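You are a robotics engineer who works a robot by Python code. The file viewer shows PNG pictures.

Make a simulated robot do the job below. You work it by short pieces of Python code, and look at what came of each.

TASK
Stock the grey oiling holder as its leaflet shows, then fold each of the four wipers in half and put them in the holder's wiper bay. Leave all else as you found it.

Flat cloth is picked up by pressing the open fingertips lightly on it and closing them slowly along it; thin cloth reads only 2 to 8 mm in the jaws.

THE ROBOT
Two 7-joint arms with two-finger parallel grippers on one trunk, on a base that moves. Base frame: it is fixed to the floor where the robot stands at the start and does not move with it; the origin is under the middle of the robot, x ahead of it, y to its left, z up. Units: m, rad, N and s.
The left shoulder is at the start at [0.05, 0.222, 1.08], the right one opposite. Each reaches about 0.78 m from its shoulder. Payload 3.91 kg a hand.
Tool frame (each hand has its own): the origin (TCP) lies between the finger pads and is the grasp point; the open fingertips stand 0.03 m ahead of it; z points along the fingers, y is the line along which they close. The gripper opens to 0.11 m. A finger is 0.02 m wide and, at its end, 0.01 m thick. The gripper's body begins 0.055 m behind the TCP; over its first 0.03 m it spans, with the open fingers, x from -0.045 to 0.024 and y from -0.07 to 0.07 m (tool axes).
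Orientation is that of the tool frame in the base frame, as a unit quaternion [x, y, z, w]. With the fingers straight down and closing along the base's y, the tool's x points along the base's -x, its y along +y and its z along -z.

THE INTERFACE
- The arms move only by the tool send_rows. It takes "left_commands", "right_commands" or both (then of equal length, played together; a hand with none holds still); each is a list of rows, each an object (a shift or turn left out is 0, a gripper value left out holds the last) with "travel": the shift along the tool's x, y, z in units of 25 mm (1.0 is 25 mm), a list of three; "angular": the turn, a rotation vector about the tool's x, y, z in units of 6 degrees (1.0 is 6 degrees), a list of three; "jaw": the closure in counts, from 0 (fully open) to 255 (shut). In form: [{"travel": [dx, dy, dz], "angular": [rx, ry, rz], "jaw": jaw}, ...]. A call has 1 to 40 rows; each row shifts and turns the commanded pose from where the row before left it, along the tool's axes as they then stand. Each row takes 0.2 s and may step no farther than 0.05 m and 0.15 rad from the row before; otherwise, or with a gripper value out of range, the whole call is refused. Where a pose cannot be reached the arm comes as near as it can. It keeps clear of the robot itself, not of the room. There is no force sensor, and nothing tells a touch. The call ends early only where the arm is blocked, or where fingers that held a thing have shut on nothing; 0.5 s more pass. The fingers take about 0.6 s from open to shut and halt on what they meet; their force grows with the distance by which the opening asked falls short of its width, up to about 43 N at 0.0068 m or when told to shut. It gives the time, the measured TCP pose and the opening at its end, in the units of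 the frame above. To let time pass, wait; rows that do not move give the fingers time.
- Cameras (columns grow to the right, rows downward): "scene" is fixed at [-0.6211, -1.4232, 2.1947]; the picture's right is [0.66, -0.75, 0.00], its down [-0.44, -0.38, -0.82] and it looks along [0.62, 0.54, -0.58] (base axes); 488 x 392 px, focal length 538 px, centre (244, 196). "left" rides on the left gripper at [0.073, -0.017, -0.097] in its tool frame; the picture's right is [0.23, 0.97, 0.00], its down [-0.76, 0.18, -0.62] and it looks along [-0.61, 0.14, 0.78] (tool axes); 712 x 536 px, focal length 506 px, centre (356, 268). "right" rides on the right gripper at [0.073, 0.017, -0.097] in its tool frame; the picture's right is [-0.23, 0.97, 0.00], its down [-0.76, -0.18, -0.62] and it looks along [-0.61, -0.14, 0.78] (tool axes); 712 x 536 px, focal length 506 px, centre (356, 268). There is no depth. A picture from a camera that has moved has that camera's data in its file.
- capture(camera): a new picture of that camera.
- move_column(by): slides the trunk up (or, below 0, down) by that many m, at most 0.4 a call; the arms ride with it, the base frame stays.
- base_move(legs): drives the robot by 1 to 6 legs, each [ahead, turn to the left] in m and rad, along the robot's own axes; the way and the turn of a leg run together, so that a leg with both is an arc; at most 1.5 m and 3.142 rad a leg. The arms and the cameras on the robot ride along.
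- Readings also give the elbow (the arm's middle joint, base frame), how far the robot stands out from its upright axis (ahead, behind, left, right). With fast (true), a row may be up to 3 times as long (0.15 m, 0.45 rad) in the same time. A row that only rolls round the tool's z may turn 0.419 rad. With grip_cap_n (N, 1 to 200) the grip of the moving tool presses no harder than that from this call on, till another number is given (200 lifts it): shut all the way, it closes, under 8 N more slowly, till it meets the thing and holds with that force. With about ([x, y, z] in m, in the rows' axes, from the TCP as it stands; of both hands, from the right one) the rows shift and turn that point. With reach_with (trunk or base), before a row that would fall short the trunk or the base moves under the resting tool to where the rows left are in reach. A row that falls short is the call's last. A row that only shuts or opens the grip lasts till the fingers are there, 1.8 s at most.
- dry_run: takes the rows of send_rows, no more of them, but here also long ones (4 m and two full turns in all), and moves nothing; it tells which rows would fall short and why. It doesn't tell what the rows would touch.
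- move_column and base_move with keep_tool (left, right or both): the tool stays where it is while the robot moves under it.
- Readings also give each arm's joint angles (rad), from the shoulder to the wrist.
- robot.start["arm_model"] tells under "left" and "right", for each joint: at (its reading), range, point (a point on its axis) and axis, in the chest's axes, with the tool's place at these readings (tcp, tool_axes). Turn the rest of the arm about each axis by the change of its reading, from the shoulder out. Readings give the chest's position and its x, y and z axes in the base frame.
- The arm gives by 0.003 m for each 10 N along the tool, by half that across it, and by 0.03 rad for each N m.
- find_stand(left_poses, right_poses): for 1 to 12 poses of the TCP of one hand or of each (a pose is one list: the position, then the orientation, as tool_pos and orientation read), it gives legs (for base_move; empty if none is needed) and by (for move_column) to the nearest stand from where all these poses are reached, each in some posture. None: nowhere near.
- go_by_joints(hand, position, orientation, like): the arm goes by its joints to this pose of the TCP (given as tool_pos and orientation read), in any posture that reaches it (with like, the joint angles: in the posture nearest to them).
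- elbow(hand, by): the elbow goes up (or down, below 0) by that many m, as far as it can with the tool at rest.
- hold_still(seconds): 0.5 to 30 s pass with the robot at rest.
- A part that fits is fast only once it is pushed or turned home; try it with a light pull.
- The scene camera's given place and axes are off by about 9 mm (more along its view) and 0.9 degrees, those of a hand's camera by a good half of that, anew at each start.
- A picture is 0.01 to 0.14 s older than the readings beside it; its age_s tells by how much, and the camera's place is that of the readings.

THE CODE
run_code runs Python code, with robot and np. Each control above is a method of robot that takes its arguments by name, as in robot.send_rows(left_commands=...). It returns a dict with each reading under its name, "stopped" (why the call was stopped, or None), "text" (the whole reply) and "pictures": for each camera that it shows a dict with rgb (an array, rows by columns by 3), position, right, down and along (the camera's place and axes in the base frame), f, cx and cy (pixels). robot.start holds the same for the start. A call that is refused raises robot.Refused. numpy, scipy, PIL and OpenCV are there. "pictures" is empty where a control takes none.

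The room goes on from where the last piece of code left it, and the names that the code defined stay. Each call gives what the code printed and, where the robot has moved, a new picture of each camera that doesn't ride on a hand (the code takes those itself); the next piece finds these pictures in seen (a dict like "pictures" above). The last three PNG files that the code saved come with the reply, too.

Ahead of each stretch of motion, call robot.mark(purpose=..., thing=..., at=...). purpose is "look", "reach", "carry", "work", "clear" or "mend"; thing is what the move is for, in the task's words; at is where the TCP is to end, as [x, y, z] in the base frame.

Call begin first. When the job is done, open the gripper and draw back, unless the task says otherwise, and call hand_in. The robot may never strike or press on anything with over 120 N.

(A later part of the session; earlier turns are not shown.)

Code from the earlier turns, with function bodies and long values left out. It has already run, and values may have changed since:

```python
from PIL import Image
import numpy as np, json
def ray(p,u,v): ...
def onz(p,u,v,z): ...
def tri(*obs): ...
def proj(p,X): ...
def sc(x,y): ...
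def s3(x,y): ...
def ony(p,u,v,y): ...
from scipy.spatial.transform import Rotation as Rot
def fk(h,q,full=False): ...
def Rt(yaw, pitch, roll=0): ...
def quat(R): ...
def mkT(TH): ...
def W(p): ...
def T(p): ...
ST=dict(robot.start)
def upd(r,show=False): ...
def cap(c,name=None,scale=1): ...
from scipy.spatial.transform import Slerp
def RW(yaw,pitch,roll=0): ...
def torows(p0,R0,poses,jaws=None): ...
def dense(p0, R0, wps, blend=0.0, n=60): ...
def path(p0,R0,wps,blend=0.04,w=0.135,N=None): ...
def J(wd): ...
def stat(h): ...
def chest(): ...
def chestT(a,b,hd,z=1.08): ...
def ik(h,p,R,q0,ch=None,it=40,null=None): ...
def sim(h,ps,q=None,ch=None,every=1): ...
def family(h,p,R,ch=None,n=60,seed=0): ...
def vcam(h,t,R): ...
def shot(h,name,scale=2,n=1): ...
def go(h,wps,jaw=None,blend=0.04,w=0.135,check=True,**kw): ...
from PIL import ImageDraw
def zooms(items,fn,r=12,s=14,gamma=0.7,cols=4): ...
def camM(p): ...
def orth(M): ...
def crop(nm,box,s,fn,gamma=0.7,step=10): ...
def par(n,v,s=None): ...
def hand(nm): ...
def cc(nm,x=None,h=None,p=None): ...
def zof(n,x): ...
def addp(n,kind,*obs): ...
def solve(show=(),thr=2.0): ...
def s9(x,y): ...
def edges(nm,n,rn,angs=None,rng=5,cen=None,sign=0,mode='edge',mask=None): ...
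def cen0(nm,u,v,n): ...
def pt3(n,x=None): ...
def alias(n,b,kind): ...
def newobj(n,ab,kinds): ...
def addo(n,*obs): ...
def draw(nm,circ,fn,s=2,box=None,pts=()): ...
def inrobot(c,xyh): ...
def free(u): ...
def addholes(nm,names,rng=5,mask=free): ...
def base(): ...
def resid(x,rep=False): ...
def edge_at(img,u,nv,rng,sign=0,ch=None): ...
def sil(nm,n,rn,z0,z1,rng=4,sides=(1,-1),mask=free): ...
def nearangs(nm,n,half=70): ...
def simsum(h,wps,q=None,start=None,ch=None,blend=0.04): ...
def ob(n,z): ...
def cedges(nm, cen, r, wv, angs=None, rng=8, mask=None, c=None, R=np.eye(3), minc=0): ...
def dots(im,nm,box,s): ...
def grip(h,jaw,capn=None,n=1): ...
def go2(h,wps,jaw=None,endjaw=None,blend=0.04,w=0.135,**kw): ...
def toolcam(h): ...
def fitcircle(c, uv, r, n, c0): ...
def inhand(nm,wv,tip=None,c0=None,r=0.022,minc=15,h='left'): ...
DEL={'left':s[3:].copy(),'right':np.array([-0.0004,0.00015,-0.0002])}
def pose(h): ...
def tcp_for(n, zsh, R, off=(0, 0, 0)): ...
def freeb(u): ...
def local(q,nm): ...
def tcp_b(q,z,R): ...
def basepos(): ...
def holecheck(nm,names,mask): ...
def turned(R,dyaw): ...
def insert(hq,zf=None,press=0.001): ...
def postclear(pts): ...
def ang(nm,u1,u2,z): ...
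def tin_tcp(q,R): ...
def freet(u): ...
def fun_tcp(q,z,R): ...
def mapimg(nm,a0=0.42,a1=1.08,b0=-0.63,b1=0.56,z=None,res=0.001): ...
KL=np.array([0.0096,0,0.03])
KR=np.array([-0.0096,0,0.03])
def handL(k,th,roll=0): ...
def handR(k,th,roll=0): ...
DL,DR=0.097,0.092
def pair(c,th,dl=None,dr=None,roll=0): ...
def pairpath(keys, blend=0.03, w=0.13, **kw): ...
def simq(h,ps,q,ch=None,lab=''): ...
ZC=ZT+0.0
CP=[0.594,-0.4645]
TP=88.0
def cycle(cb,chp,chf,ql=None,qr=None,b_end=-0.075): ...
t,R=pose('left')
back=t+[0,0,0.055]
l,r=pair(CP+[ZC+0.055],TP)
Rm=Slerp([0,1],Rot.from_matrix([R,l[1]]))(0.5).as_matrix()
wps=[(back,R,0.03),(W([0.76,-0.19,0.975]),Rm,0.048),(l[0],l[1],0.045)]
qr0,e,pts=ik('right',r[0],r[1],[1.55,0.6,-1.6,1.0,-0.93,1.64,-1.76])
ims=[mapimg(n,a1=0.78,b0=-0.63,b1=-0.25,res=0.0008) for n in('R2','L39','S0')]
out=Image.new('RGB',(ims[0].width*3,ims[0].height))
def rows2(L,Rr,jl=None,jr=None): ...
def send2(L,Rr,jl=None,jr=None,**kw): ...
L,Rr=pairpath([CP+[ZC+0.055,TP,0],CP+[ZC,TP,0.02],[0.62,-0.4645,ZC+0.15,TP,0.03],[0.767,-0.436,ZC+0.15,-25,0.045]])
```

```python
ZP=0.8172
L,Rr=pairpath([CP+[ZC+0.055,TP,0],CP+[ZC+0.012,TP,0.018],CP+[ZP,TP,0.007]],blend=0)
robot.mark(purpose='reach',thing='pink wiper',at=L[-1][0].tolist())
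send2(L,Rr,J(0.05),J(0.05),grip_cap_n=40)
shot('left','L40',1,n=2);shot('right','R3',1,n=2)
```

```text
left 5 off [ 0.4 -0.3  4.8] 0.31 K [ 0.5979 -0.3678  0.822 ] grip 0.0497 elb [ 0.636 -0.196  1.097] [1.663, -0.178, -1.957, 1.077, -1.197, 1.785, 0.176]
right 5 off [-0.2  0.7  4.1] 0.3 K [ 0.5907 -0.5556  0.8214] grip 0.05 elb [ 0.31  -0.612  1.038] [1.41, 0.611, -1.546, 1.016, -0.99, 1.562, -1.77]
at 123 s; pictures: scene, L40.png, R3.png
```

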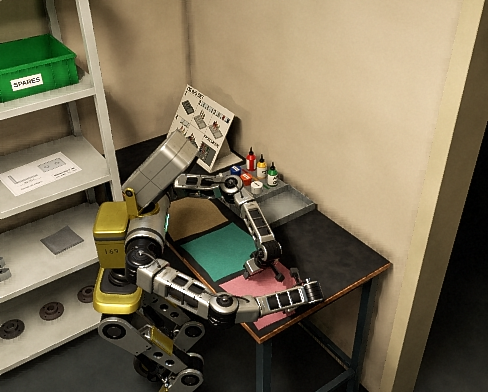

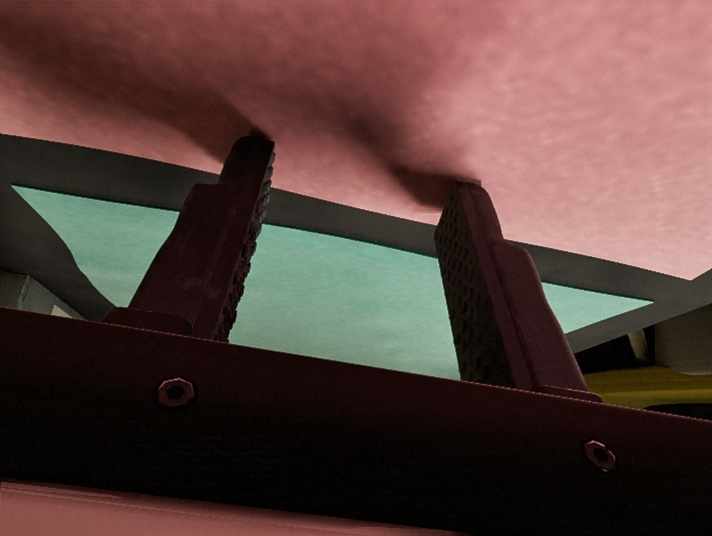

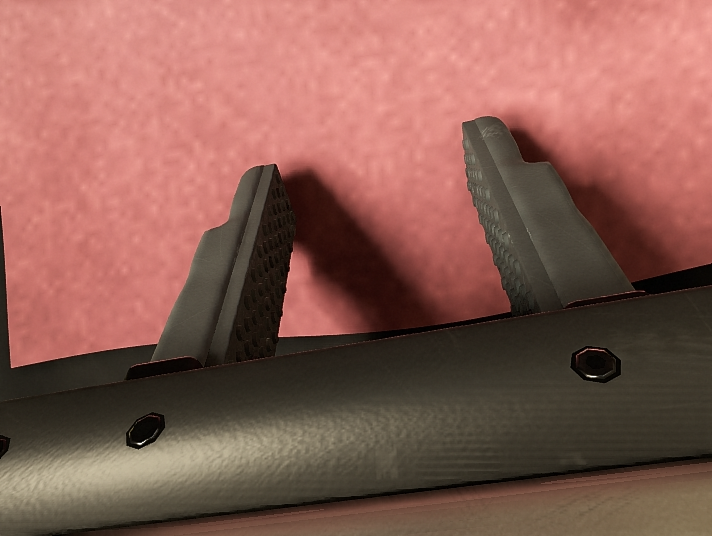

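```python
def pinch(ws,hands=('left','right'),ease=0.0015):
    kw={}
    for h in hands:
        t,R=pose(h);rows=[{'jaw':int(round(J(w)))} for w in ws]
        for r_ in rows: r_['travel']=(R.T@np.array([0,0,1e-5])/0.025).tolist()
        rows[0]['travel']=(R.T@np.array([0,0,ease])/0.025).tolist()
        kw[h+'_commands']=rows+[{'jaw':255}]
    r=upd(robot.send_rows(**kw))
    for h in hands:
        p,R=pose(h);print(h,'K',T(p+R@(KL if h=='left' else KR)),'grip',ST[h+'_grip_width'])
robot.mark(purpose='work',thing='pink wiper',at=L[-1][0].tolist())
pinch([0.045,0.039,0.033,0.027,0.021,0.015,0.009,0.0])
shot('left','L41',1,n=2);shot('right','R4',1,n=2);shot('scene','S4',1,n=3);crop('S4',(200,230,340,345),8,'S4.png',gamma=0.9)
```

```text
STOPPED stopped in row 6 (left hand): the held thing left the tool; the commanded pose is now the measured one
left K [ 0.598  -0.3687  0.8222] grip 0.0135
right K [ 0.5908 -0.5554  0.8215] grip 0.0132
at 126 s; pictures: scene, L41.png, R4.png, S4.png
```

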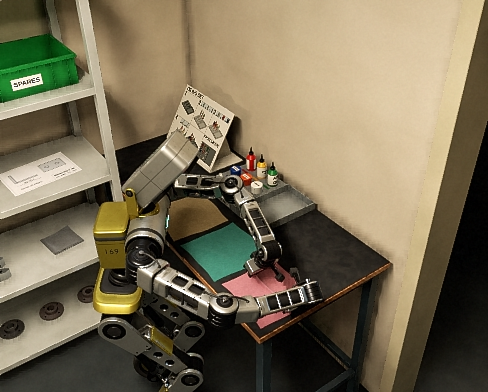

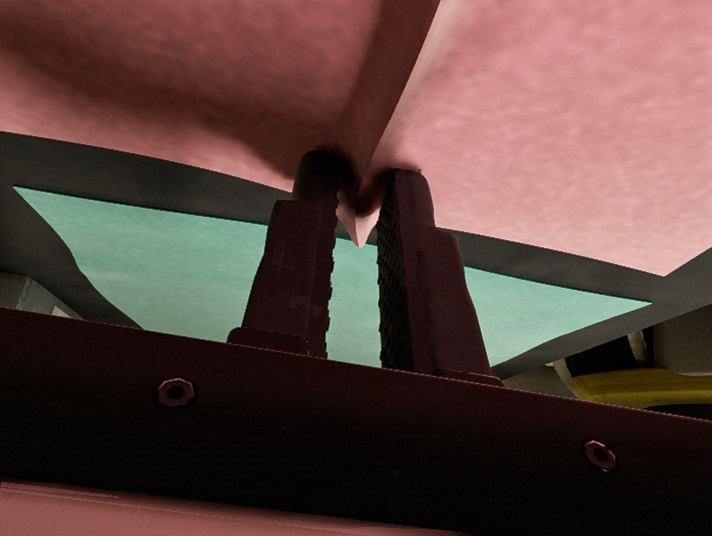

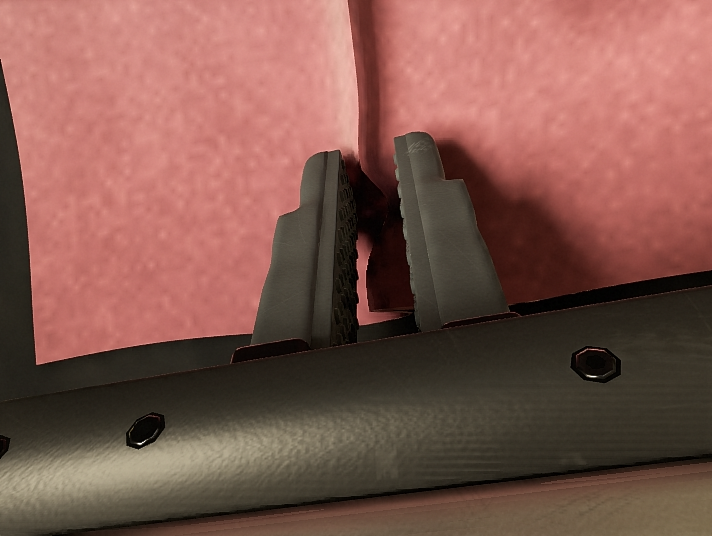

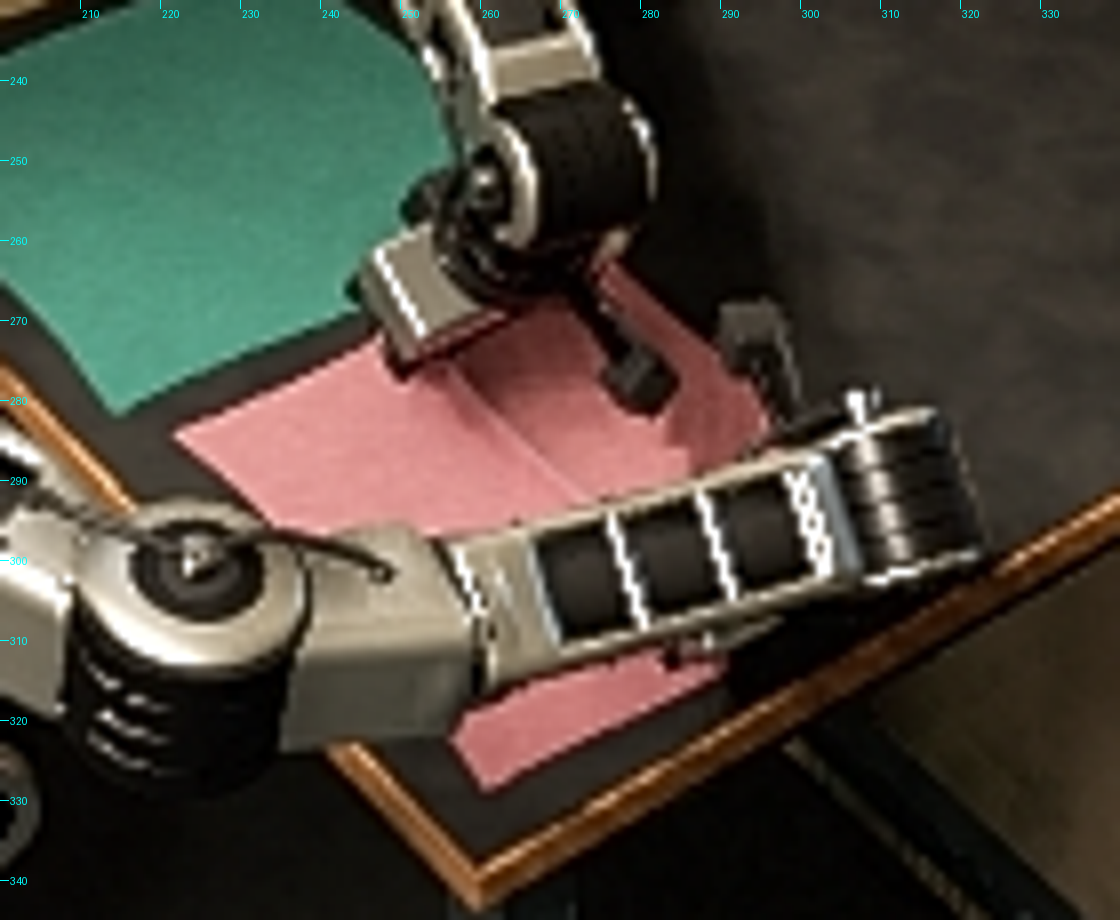

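```python
r=upd(robot.send_rows(left_commands=[{'jaw':255}],right_commands=[{'jaw':255}]))
print(ST['left_grip_width'],ST['right_grip_width'])
shot('left','L42',1,n=2);shot('right','R5',1,n=2)
ims=[mapimg(n,a1=0.78,b0=-0.63,b1=-0.25,res=0.0008,z=0.8204) for n in('R5','L42','S4')]
out=Image.new('RGB',(ims[0].width*3,ims[0].height))
for i,m in enumerate(ims): out.paste(m,(i*m.width,0))
out.save('a.png')
```

```text
0.0022 0.0019
at 126 s; pictures: scene, L42.png, R5.png, a.png
```

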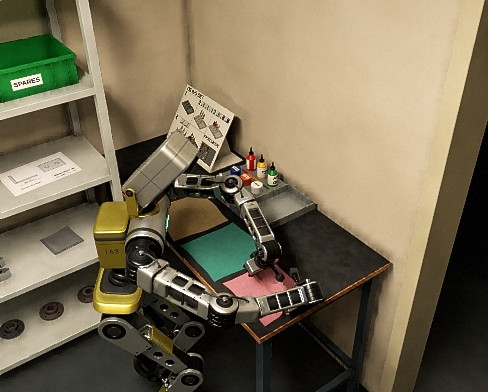

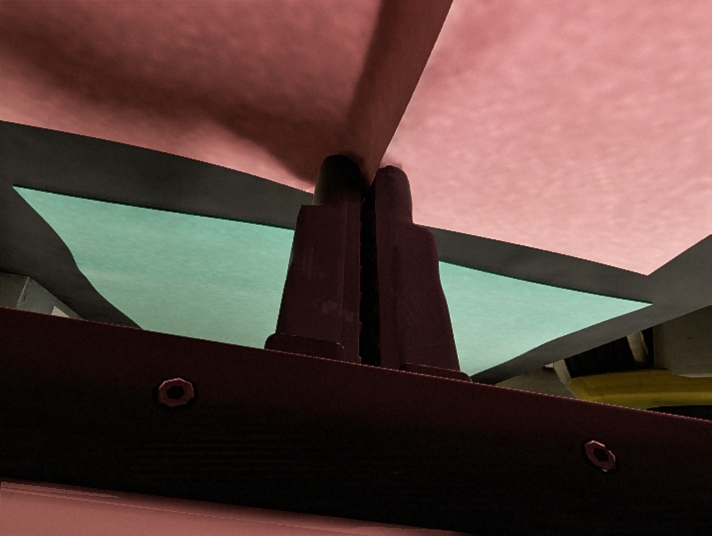

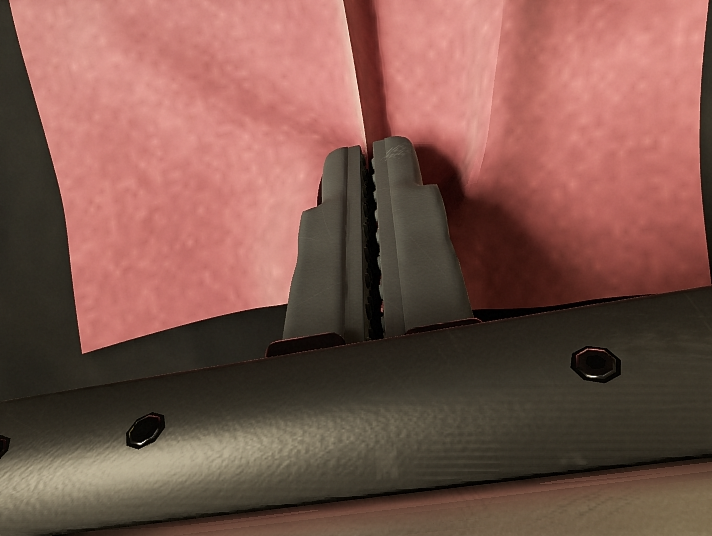

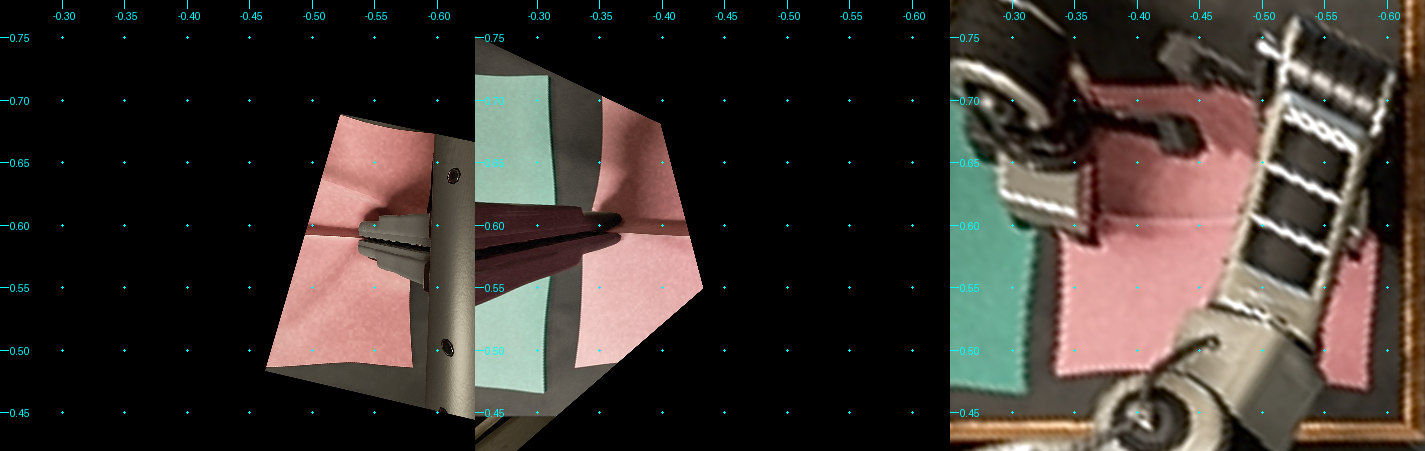

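```python
ZK=0.822
L,Rr=pairpath([CP+[ZK,TP,0],[CP[0],CP[1],ZK+0.05,TP,0.017],[0.605,CP[1],ZK+0.145,TP,0.026]],blend=0.02)
robot.mark(purpose='work',thing='pink wiper',at=L[-1][0].tolist())
send2(L,Rr)
shot('left','L43',1,n=2);shot('right','R6',1,n=2);shot('scene','S5',1,n=3);crop('S5',(200,200,350,345),8,'S5.png',gamma=0.9)
```

```text
left 7 off [-0.3 -0.7 -0.8] 0.16 K [ 0.6081 -0.3682  0.9662] grip 0.0022 elb [ 0.618 -0.182  1.191] [1.998, -0.173, -1.955, 1.038, -0.934, 1.95, 0.075]
right 7 off [ 0.2  0.6 -1.2] 0.19 K [ 0.602  -0.5558  0.9659] grip 0.0019 elb [ 0.323 -0.608  1.101] [1.651, 0.571, -1.473, 0.965, -0.922, 1.792, -1.602]
at 130 s; pictures: scene, L43.png, R6.png, S5.png
```

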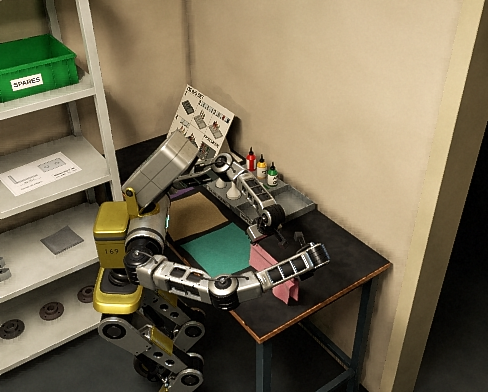

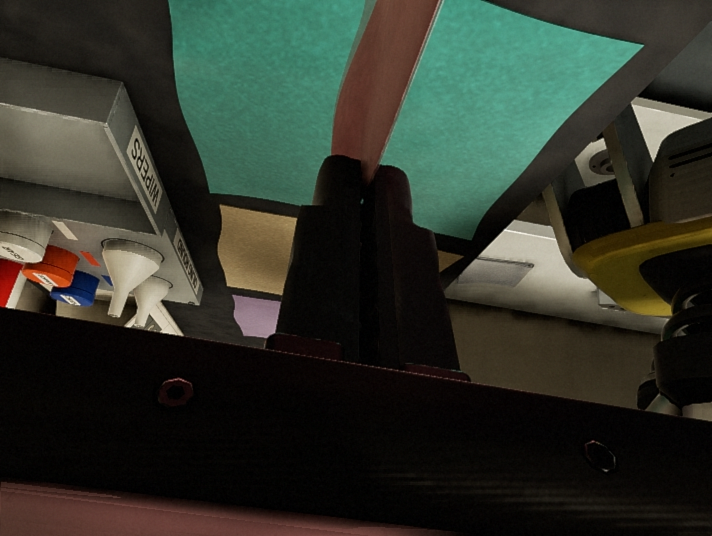

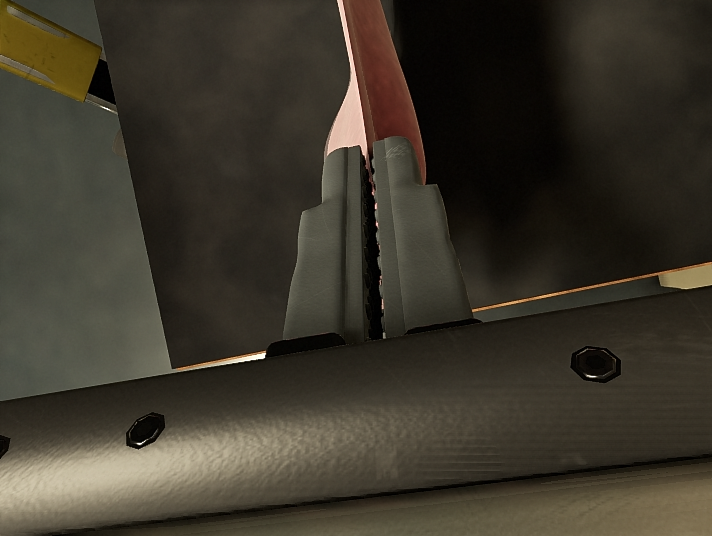

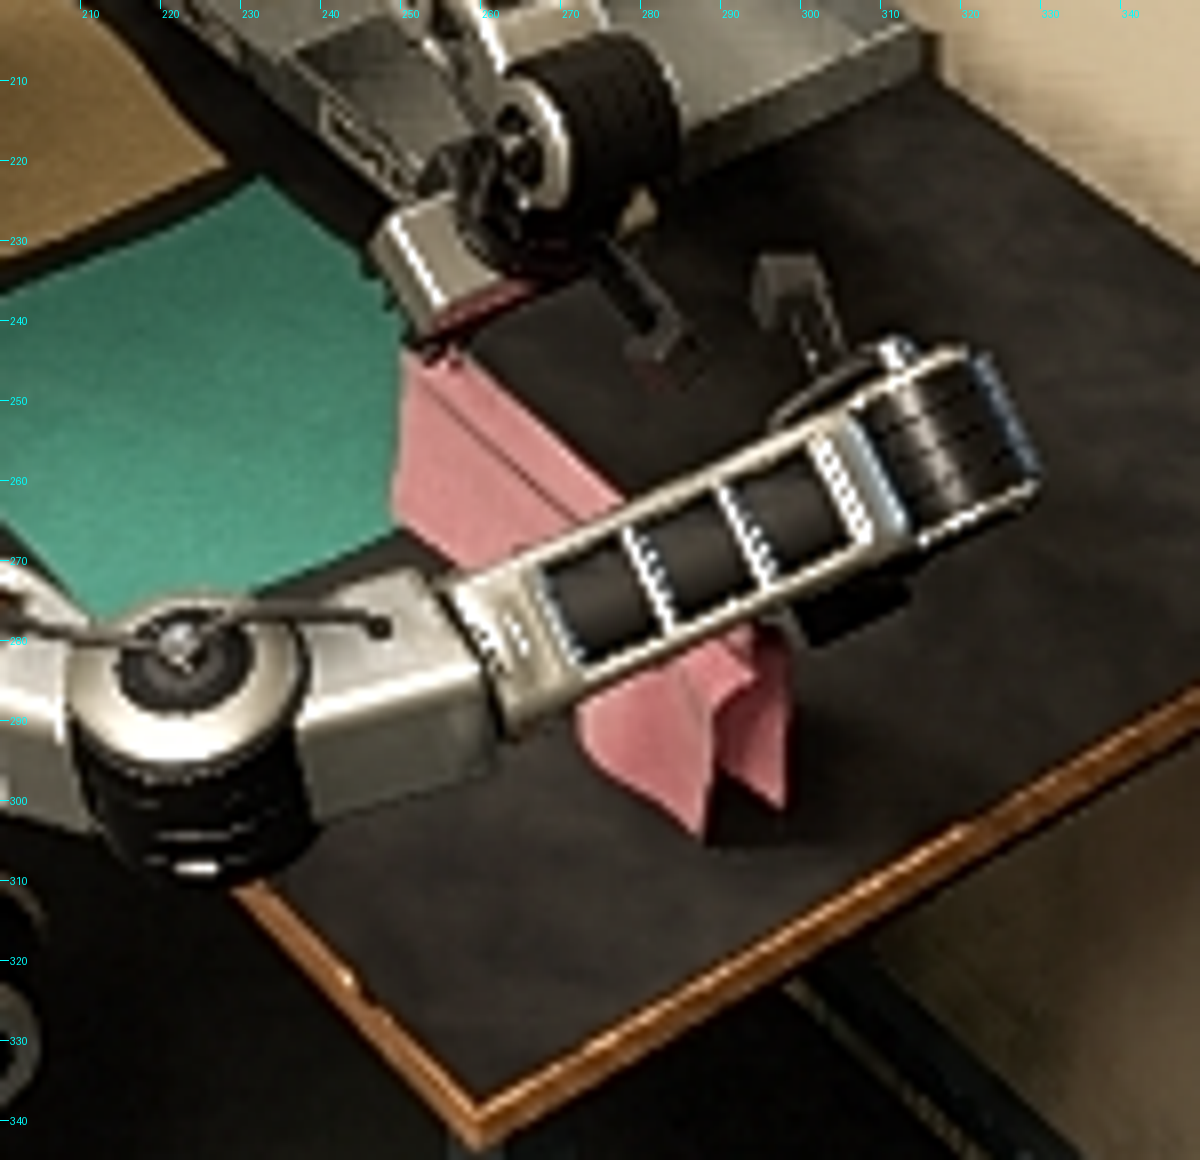

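```python
def onb(c,u,v,b,axis=1):
    o,d=ray(c,u,v);o=T(o);d=T(d);return o+d*(b-o[axis])/d[axis]
c=cc('S5')
for n,(x,y,b) in dict(nl=(392,520,-0.337),nr=(703,843,-0.59),fr=(785,812,-0.59)).items(): print(n,onb(c,200+x/8,200+y/8,b))
k0=[0.605,CP[1],ZK+0.145,TP,0]
L,Rr=pairpath([k0,[0.745,-0.43,ZK+0.15,-22,0.045]])
robot.mark(purpose='carry',thing='pink wiper',at=pair([0.91,-0.075,0.83],0)[0][0].tolist())
send2(L,Rr)
base()
```

```text
nl [ 0.6014 -0.337   0.8497]
nr [ 0.5767 -0.59    0.8693]
fr [ 0.6219 -0.59    0.8595]
left 15 off [ 0.1  0.4 -0.4] 0.13 K [ 0.835  -0.4659  0.9716] grip 0.0022 elb [ 0.662 -0.149  1.164] [1.892, 0.002, -1.916, 0.826, -1.552, 1.267, -2.094]
right 15 off [ 0.1 -0.9 -0.3] 0.54 K [ 0.6598 -0.3966  0.9718] grip 0.0019 elb [ 0.354 -0.564  1.187] [1.981, 0.372, -1.74, 1.95, -1.888, 1.297, 1.449]
base [ 0.2703 -0.1312  1.0763] -34.1
at 133 s; pictures: scene
```

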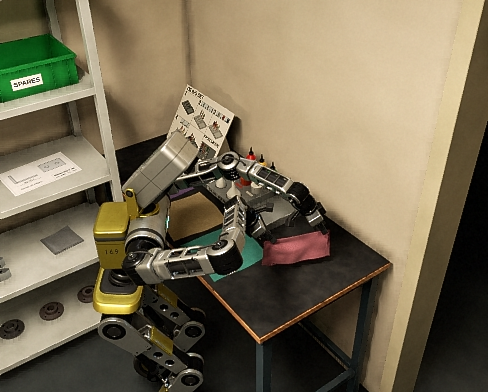

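```python
r=upd(robot.base_move(legs=[[0,0.41],[0.06,0]]));base()
def kk():
    o=[]
    for h,K in(('left',KL),('right',KR)):
        p,R=pose(h);o.append(T(p+R@K))
    d=o[0]-o[1];th=np.degrees(np.arctan2(d[1],d[0]));u=d/np.linalg.norm(d);c=(o[0]-DL*u+o[1]+DR*u)/2
    print('KL',o[0],'KR',o[1],'c',c,'th',th.round(1),'len',np.linalg.norm(d).round(4),'grips',ST['left_grip_width'],ST['right_grip_width']);return list(c)+[th]
k=kk()
shot('left','L44',1,n=2);shot('right','R7',1,n=2);shot('scene','S6',1,n=3);crop('S6',(200,130,350,270),8,'S6.png',gamma=0.9)
```

```text
STOPPED stopped in leg 2: the robot was blocked (the scanner: something stands in the base's way); the commanded pose is now the measured one
base [ 0.3116 -0.1391  1.0764] -11.3
KL [ 0.9614 -0.2287  0.972 ] KR [ 0.7734 -0.2326  0.9714] c [ 0.8649 -0.2307  0.9717] th 1.2 len 0.188 grips 0.0022 0.0019
at 139 s; pictures: scene, L44.png, R7.png, S6.png
```

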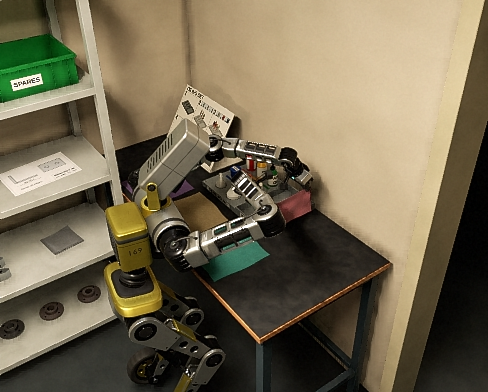

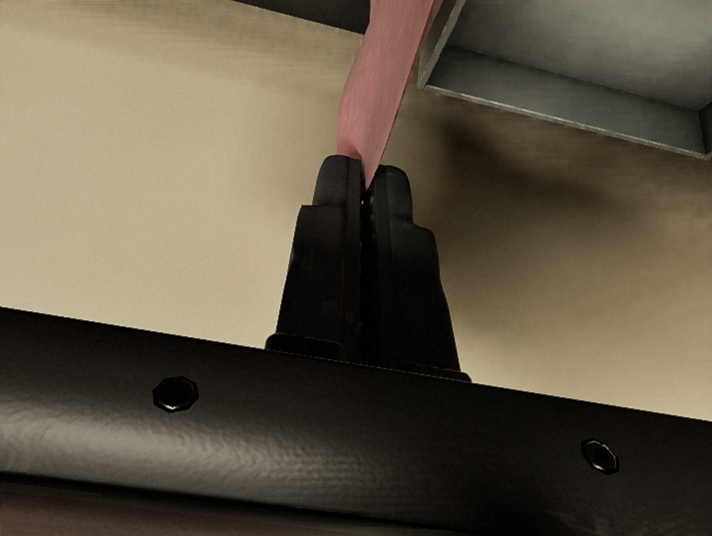

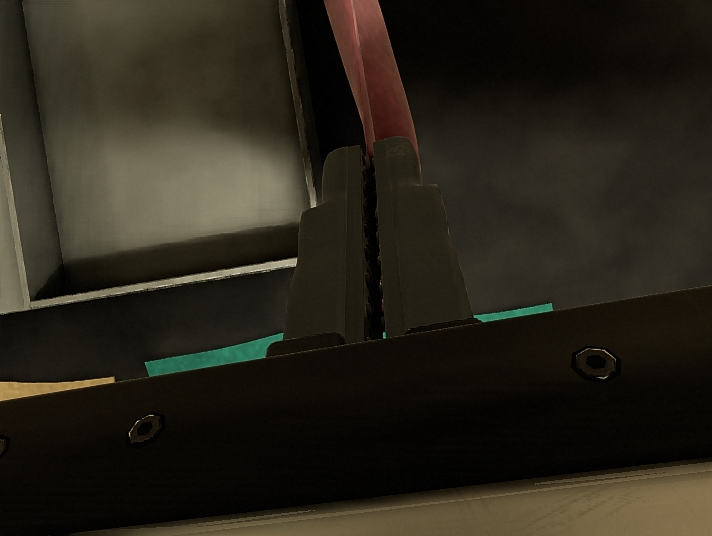

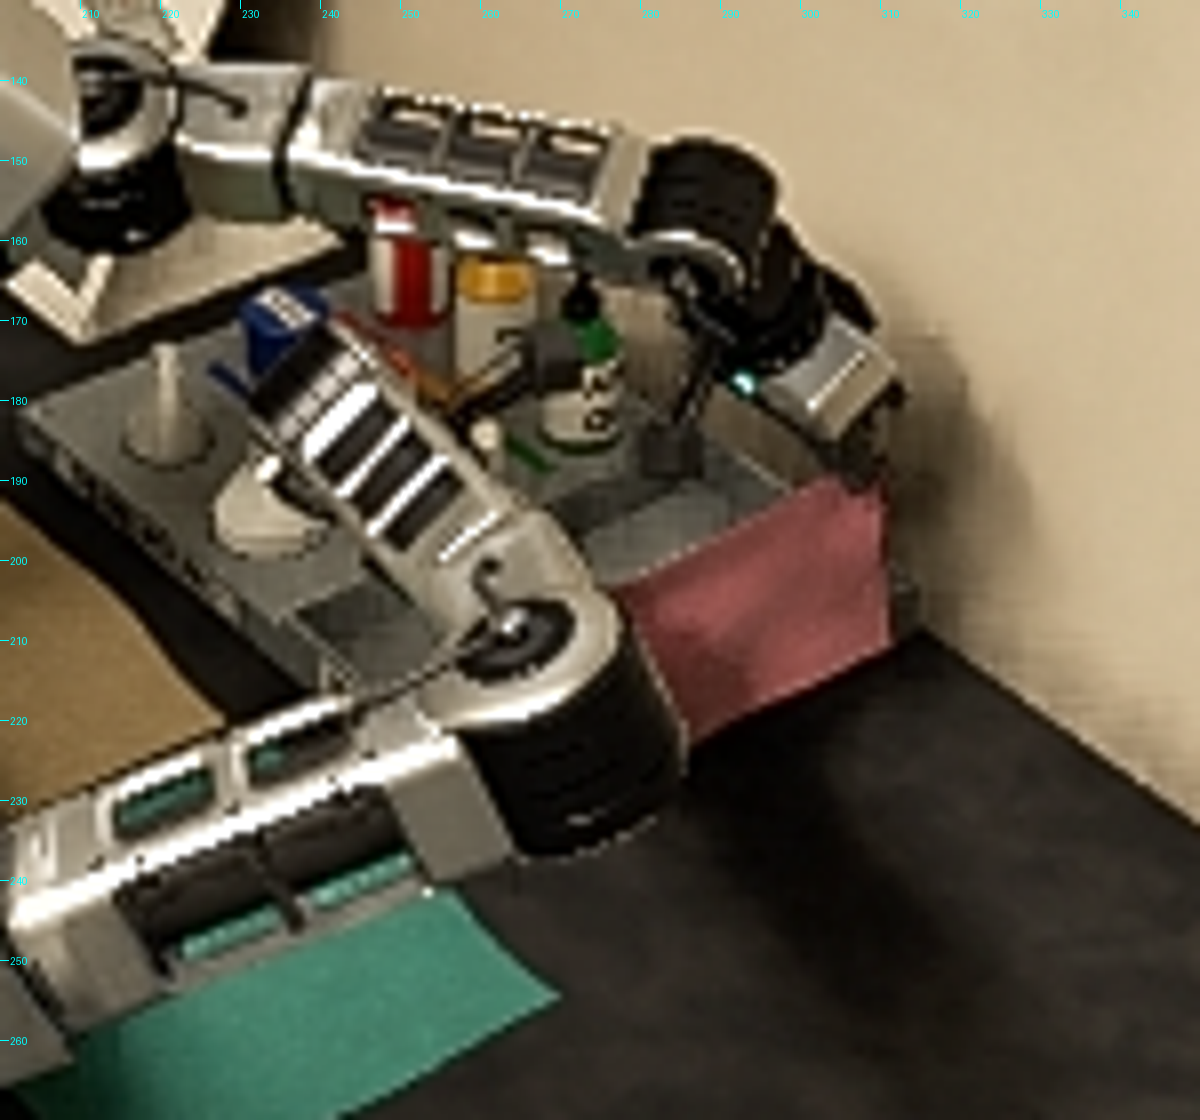

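```python
keys=[k+[0],[0.900,-0.224,0.932,5,0.03],[0.908,-0.165,0.905,2,0.022],[0.91,-0.105,0.885,0,0.02],[0.91,-0.07,0.868,0,0.016]]
L,Rr=pairpath(keys,blend=0.015)
simq('left',L,ST['left_joint angles']);simq('right',Rr,ST['right_joint angles'])
send2(L,Rr)
k=kk()
shot('left','L45',1,n=2);shot('right','R8',1,n=2);shot('scene','S7',1,n=3);crop('S7',(215,150,335,250),10,'S7.png',gamma=0.9)
```

```text
left n 11 err 0.0001 [ 1.77  0.42 -2.02  1.1  -1.67  1.   -2.17] elb [0.694 0.118 1.124] minz 1.124 post 0.310 lim 0.34 j2
 right n 11 err 0.0000 [ 1.73 -0.22 -1.83  1.38 -2.05  1.24  1.56] elb [ 0.612 -0.339  1.116] minz 1.116 post 0.524 lim 0.18 j2
left 11 off [-0.7  0.2 -0.2] 0.11 K [ 1.0063 -0.0697  0.8678] grip 0.0022 elb [0.695 0.12  1.122] [1.766, 0.426, -2.011, 1.107, -1.686, 1.005, -2.166]
right 11 off [-0.4  0.3  0.1] 0.23 K [ 0.8177 -0.0697  0.8682] grip 0.0019 elb [ 0.612 -0.34   1.113] [1.717, -0.222, -1.82, 1.377, -2.061, 1.25, 1.557]
KL [ 1.0063 -0.0697  0.8678] KR [ 0.8177 -0.0697  0.8682] c [ 0.9095 -0.0697  0.868 ] th 0.0 len 0.1886 grips 0.0022 0.0019
at 142 s; pictures: scene, L45.png, R8.png, S7.png
```

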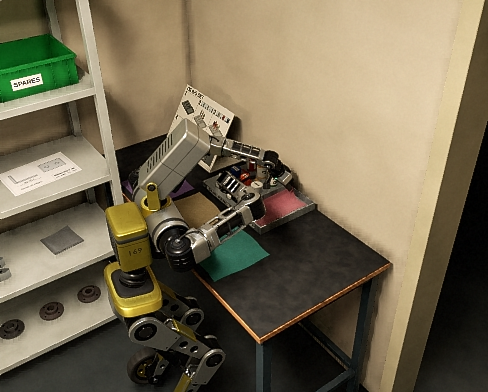

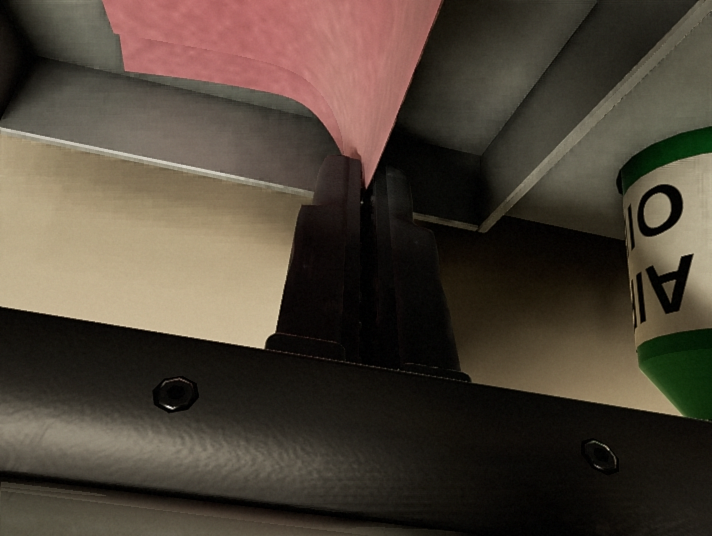

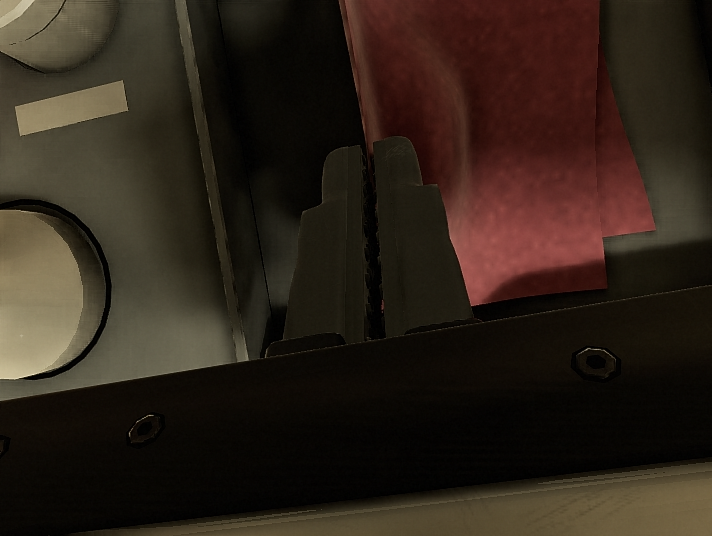

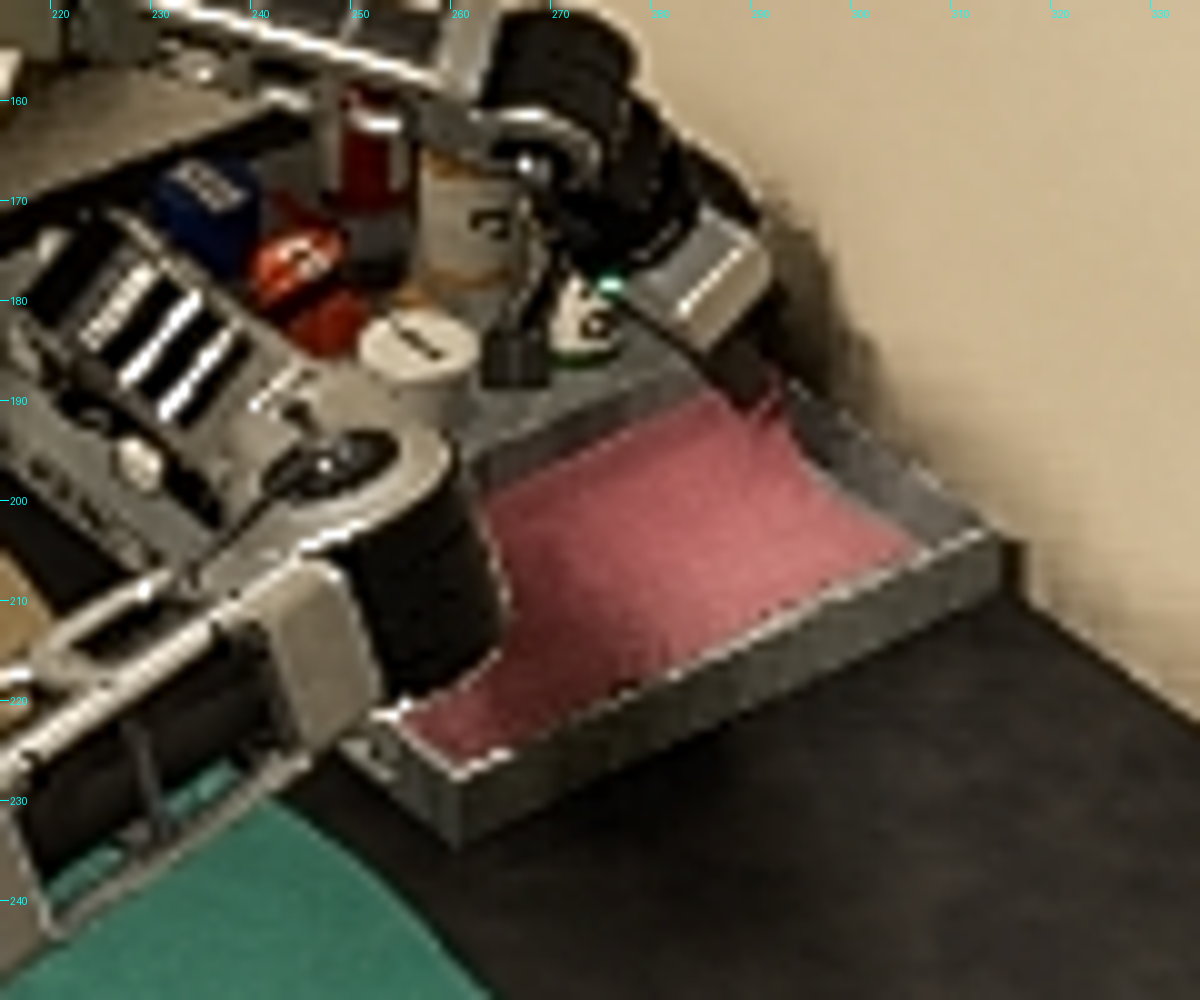

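```python
def baymap(names,z,fn='a.png'):
    ims=[mapimg(n,a0=0.75,a1=1.07,b0=-0.21,b1=0.01,res=0.0005,z=z) for n in names]
    out=Image.new('RGB',(ims[0].width*len(ims),ims[0].height))
    for i,m in enumerate(ims):
        d=ImageDraw.Draw(m);d.rectangle([(0.01+0.018)/0.0005,(1.07-1.05)/0.0005,(0.01+0.189)/0.0005,(1.07-0.769)/0.0005],outline=(255,255,0));out.paste(m,(i*m.width,0))
    out.save(fn)
baymap(['R8','L45','S7'],0.826)
```

```text
at 142 s; pictures: a.png
```

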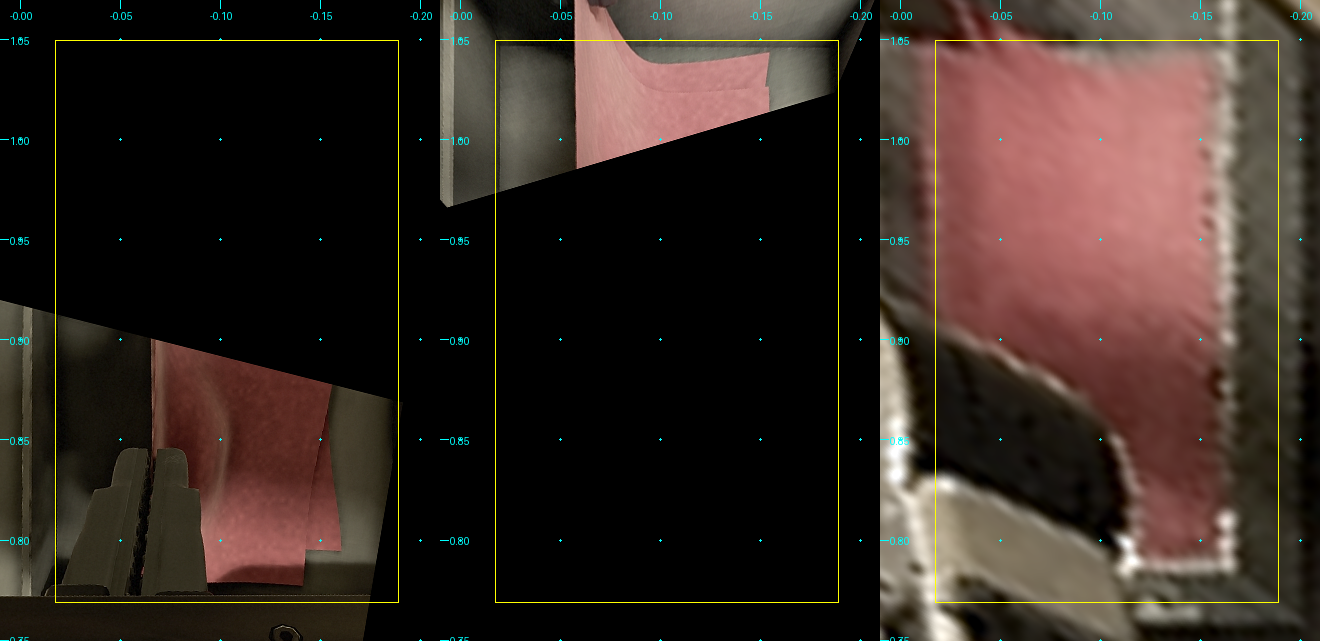

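```python
L,Rr=pairpath([k+[0],[0.91,-0.057,0.838,0,0.012]],blend=0)
send2(L,Rr)
robot.mark(purpose='clear',thing='pink wiper',at=pair([0.89,-0.057,0.90],0)[0][0].tolist())
r=upd(robot.send_rows(left_commands=[{'jaw':int(J(0.032))}],right_commands=[{'jaw':int(J(0.032))}]))
shot('left','L46',1,n=2);shot('right','R9',1,n=2)
```

```text
left 3 off [-0.1 -0.3  0.3] 0.2 K [ 1.0069 -0.0572  0.8383] grip 0.0022 elb [0.695 0.126 1.108] [1.719, 0.449, -2.028, 1.112, -1.721, 0.951, -2.152]
right 3 off [ 0.1 -0.2  0.3] 0.31 K [ 0.8181 -0.057   0.8383] grip 0.0019 elb [ 0.612 -0.325  1.094] [1.655, -0.274, -1.861, 1.311, -2.101, 1.215, 1.578]
at 143 s; pictures: scene, L46.png, R9.png
```

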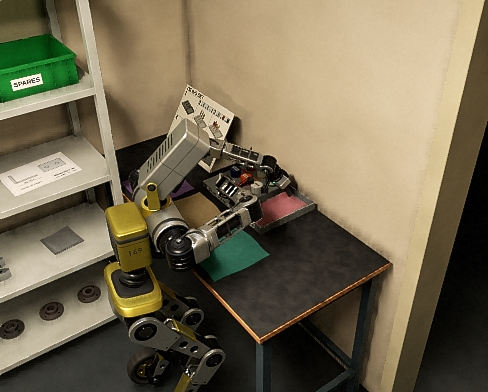

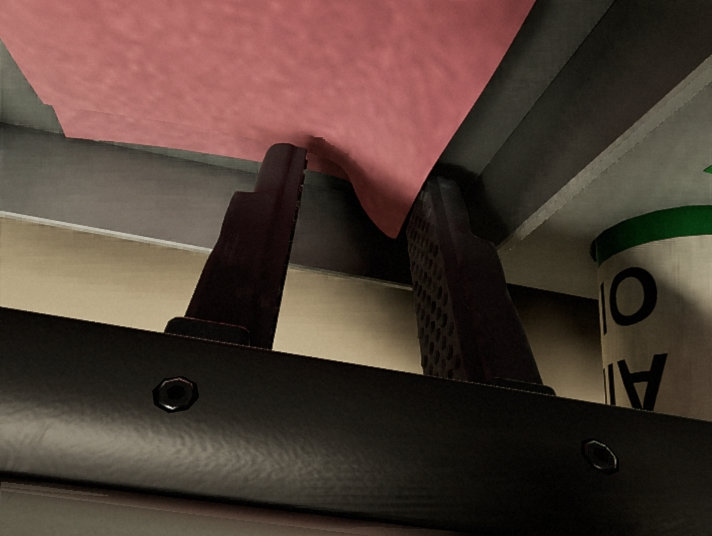

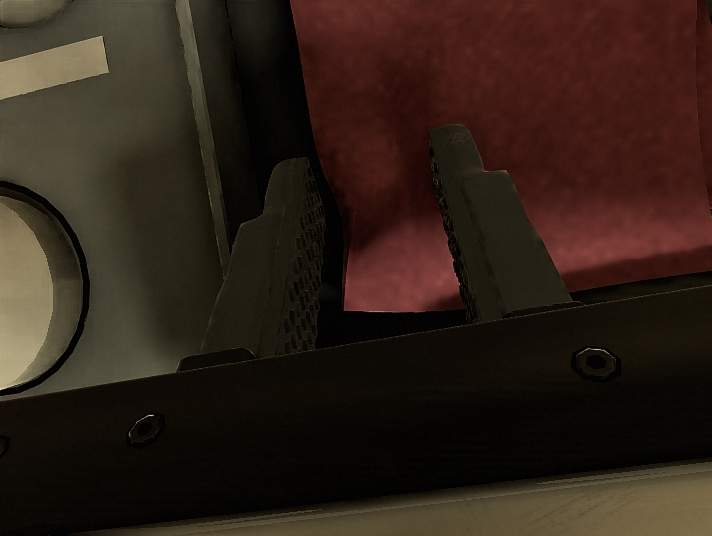

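```python
k=kk()
L,Rr=pairpath([k+[0],[0.903,-0.056,0.875,0,0.02],[0.87,-0.075,0.96,5,0.04]],blend=0.02)
send2(L,Rr)
shot('left','L47',1,n=2);shot('right','R10',1,n=2);shot('scene','S8',1,n=3);baymap(['R10','L47','S8'],0.828)
```

```text
KL [ 1.0071 -0.0571  0.8385] KR [ 0.8177 -0.0568  0.8379] c [ 0.9099 -0.0569  0.8382] th -0.1 len 0.1894 grips 0.0321 0.0319
left 5 off [ 0.6  0.5 -0.1] 0.54 K [ 0.9673 -0.0662  0.9599] grip 0.0321 elb [0.676 0.143 1.177] [1.979, 0.494, -1.991, 1.309, -1.635, 1.201, -2.021]
right 5 off [-0.5 -0.   0.6] 0.2 K [ 0.7779 -0.0829  0.9607] grip 0.0319 elb [ 0.601 -0.377  1.17 ] [1.895, -0.086, -1.662, 1.607, -1.918, 1.351, 1.496]
at 145 s; pictures: scene, R10.png, S8.png, a.png
```

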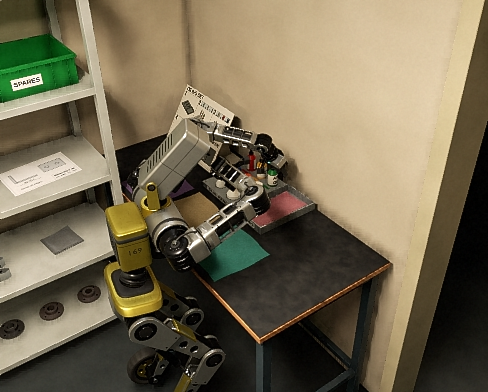

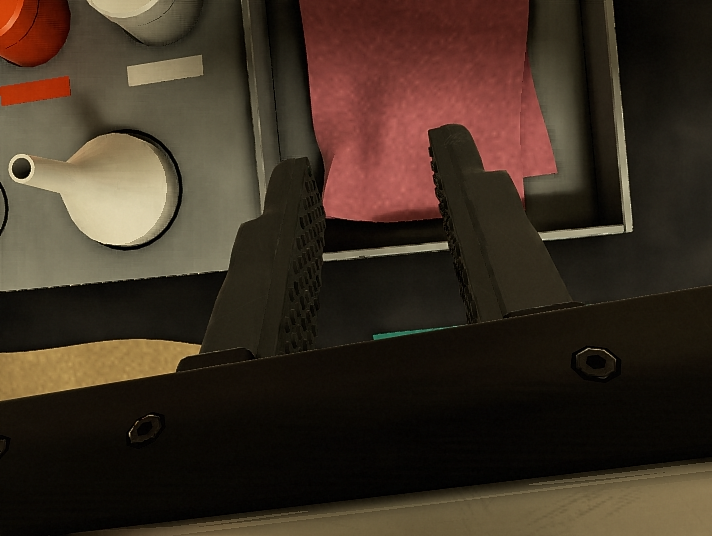

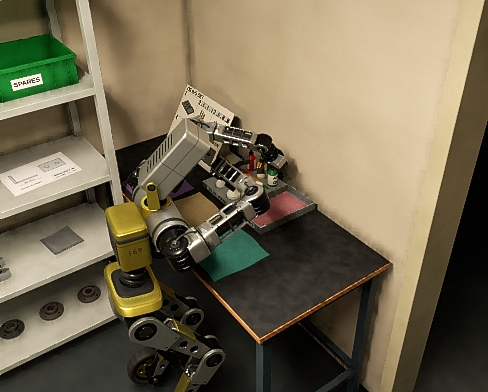

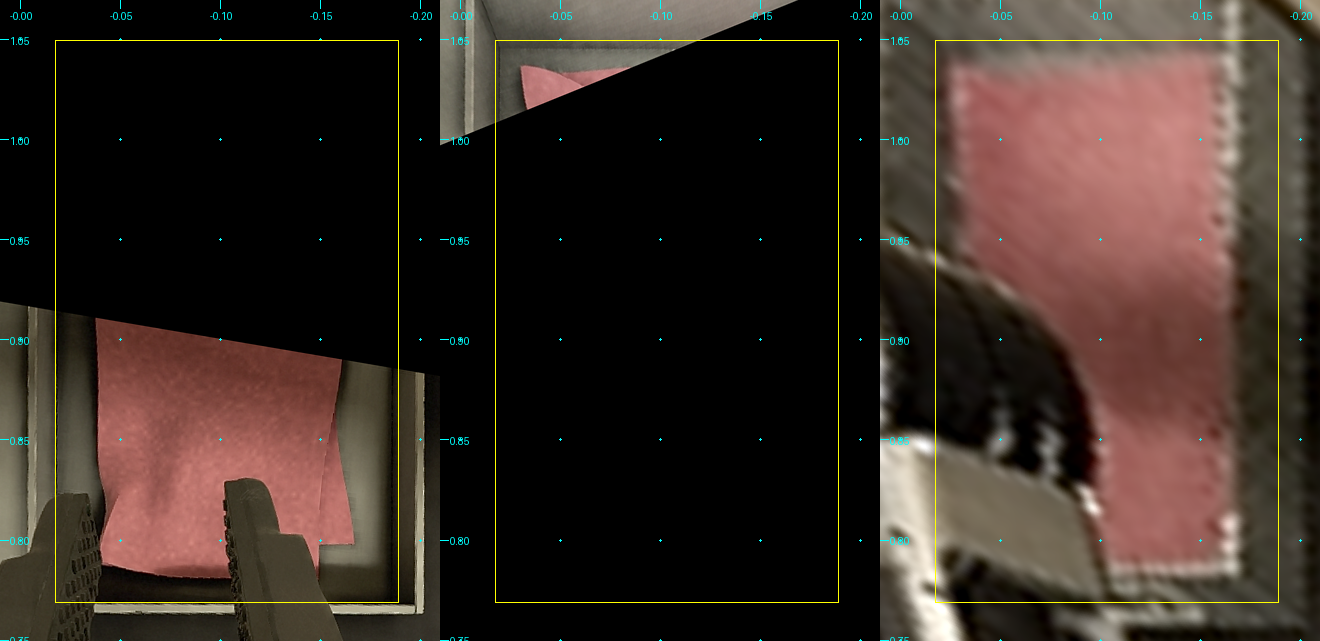

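```python
print(kk(), KL, KR)
```

```text
KL [ 0.9673 -0.0662  0.9599] KR [ 0.7779 -0.0829  0.9607] c [ 0.8701 -0.0748  0.9603] th 5.0 len 0.1902 grips 0.0321 0.0319
[np.float64(0.8700821277920572), np.float64(-0.07479846880049641), np.float64(0.9602822534565253), np.float64(5.046311091083992)] [0.0096 0.     0.03  ] [-0.0096  0.      0.03  ]
at 145 s; pictures: none, as the robot has not moved
```

```python
shot('scene','S9',2);shot('left','L48',1.3);shot('right','R11',1.3)
```

```text
at 145 s; pictures: S9.png, L48.png, R11.png
```

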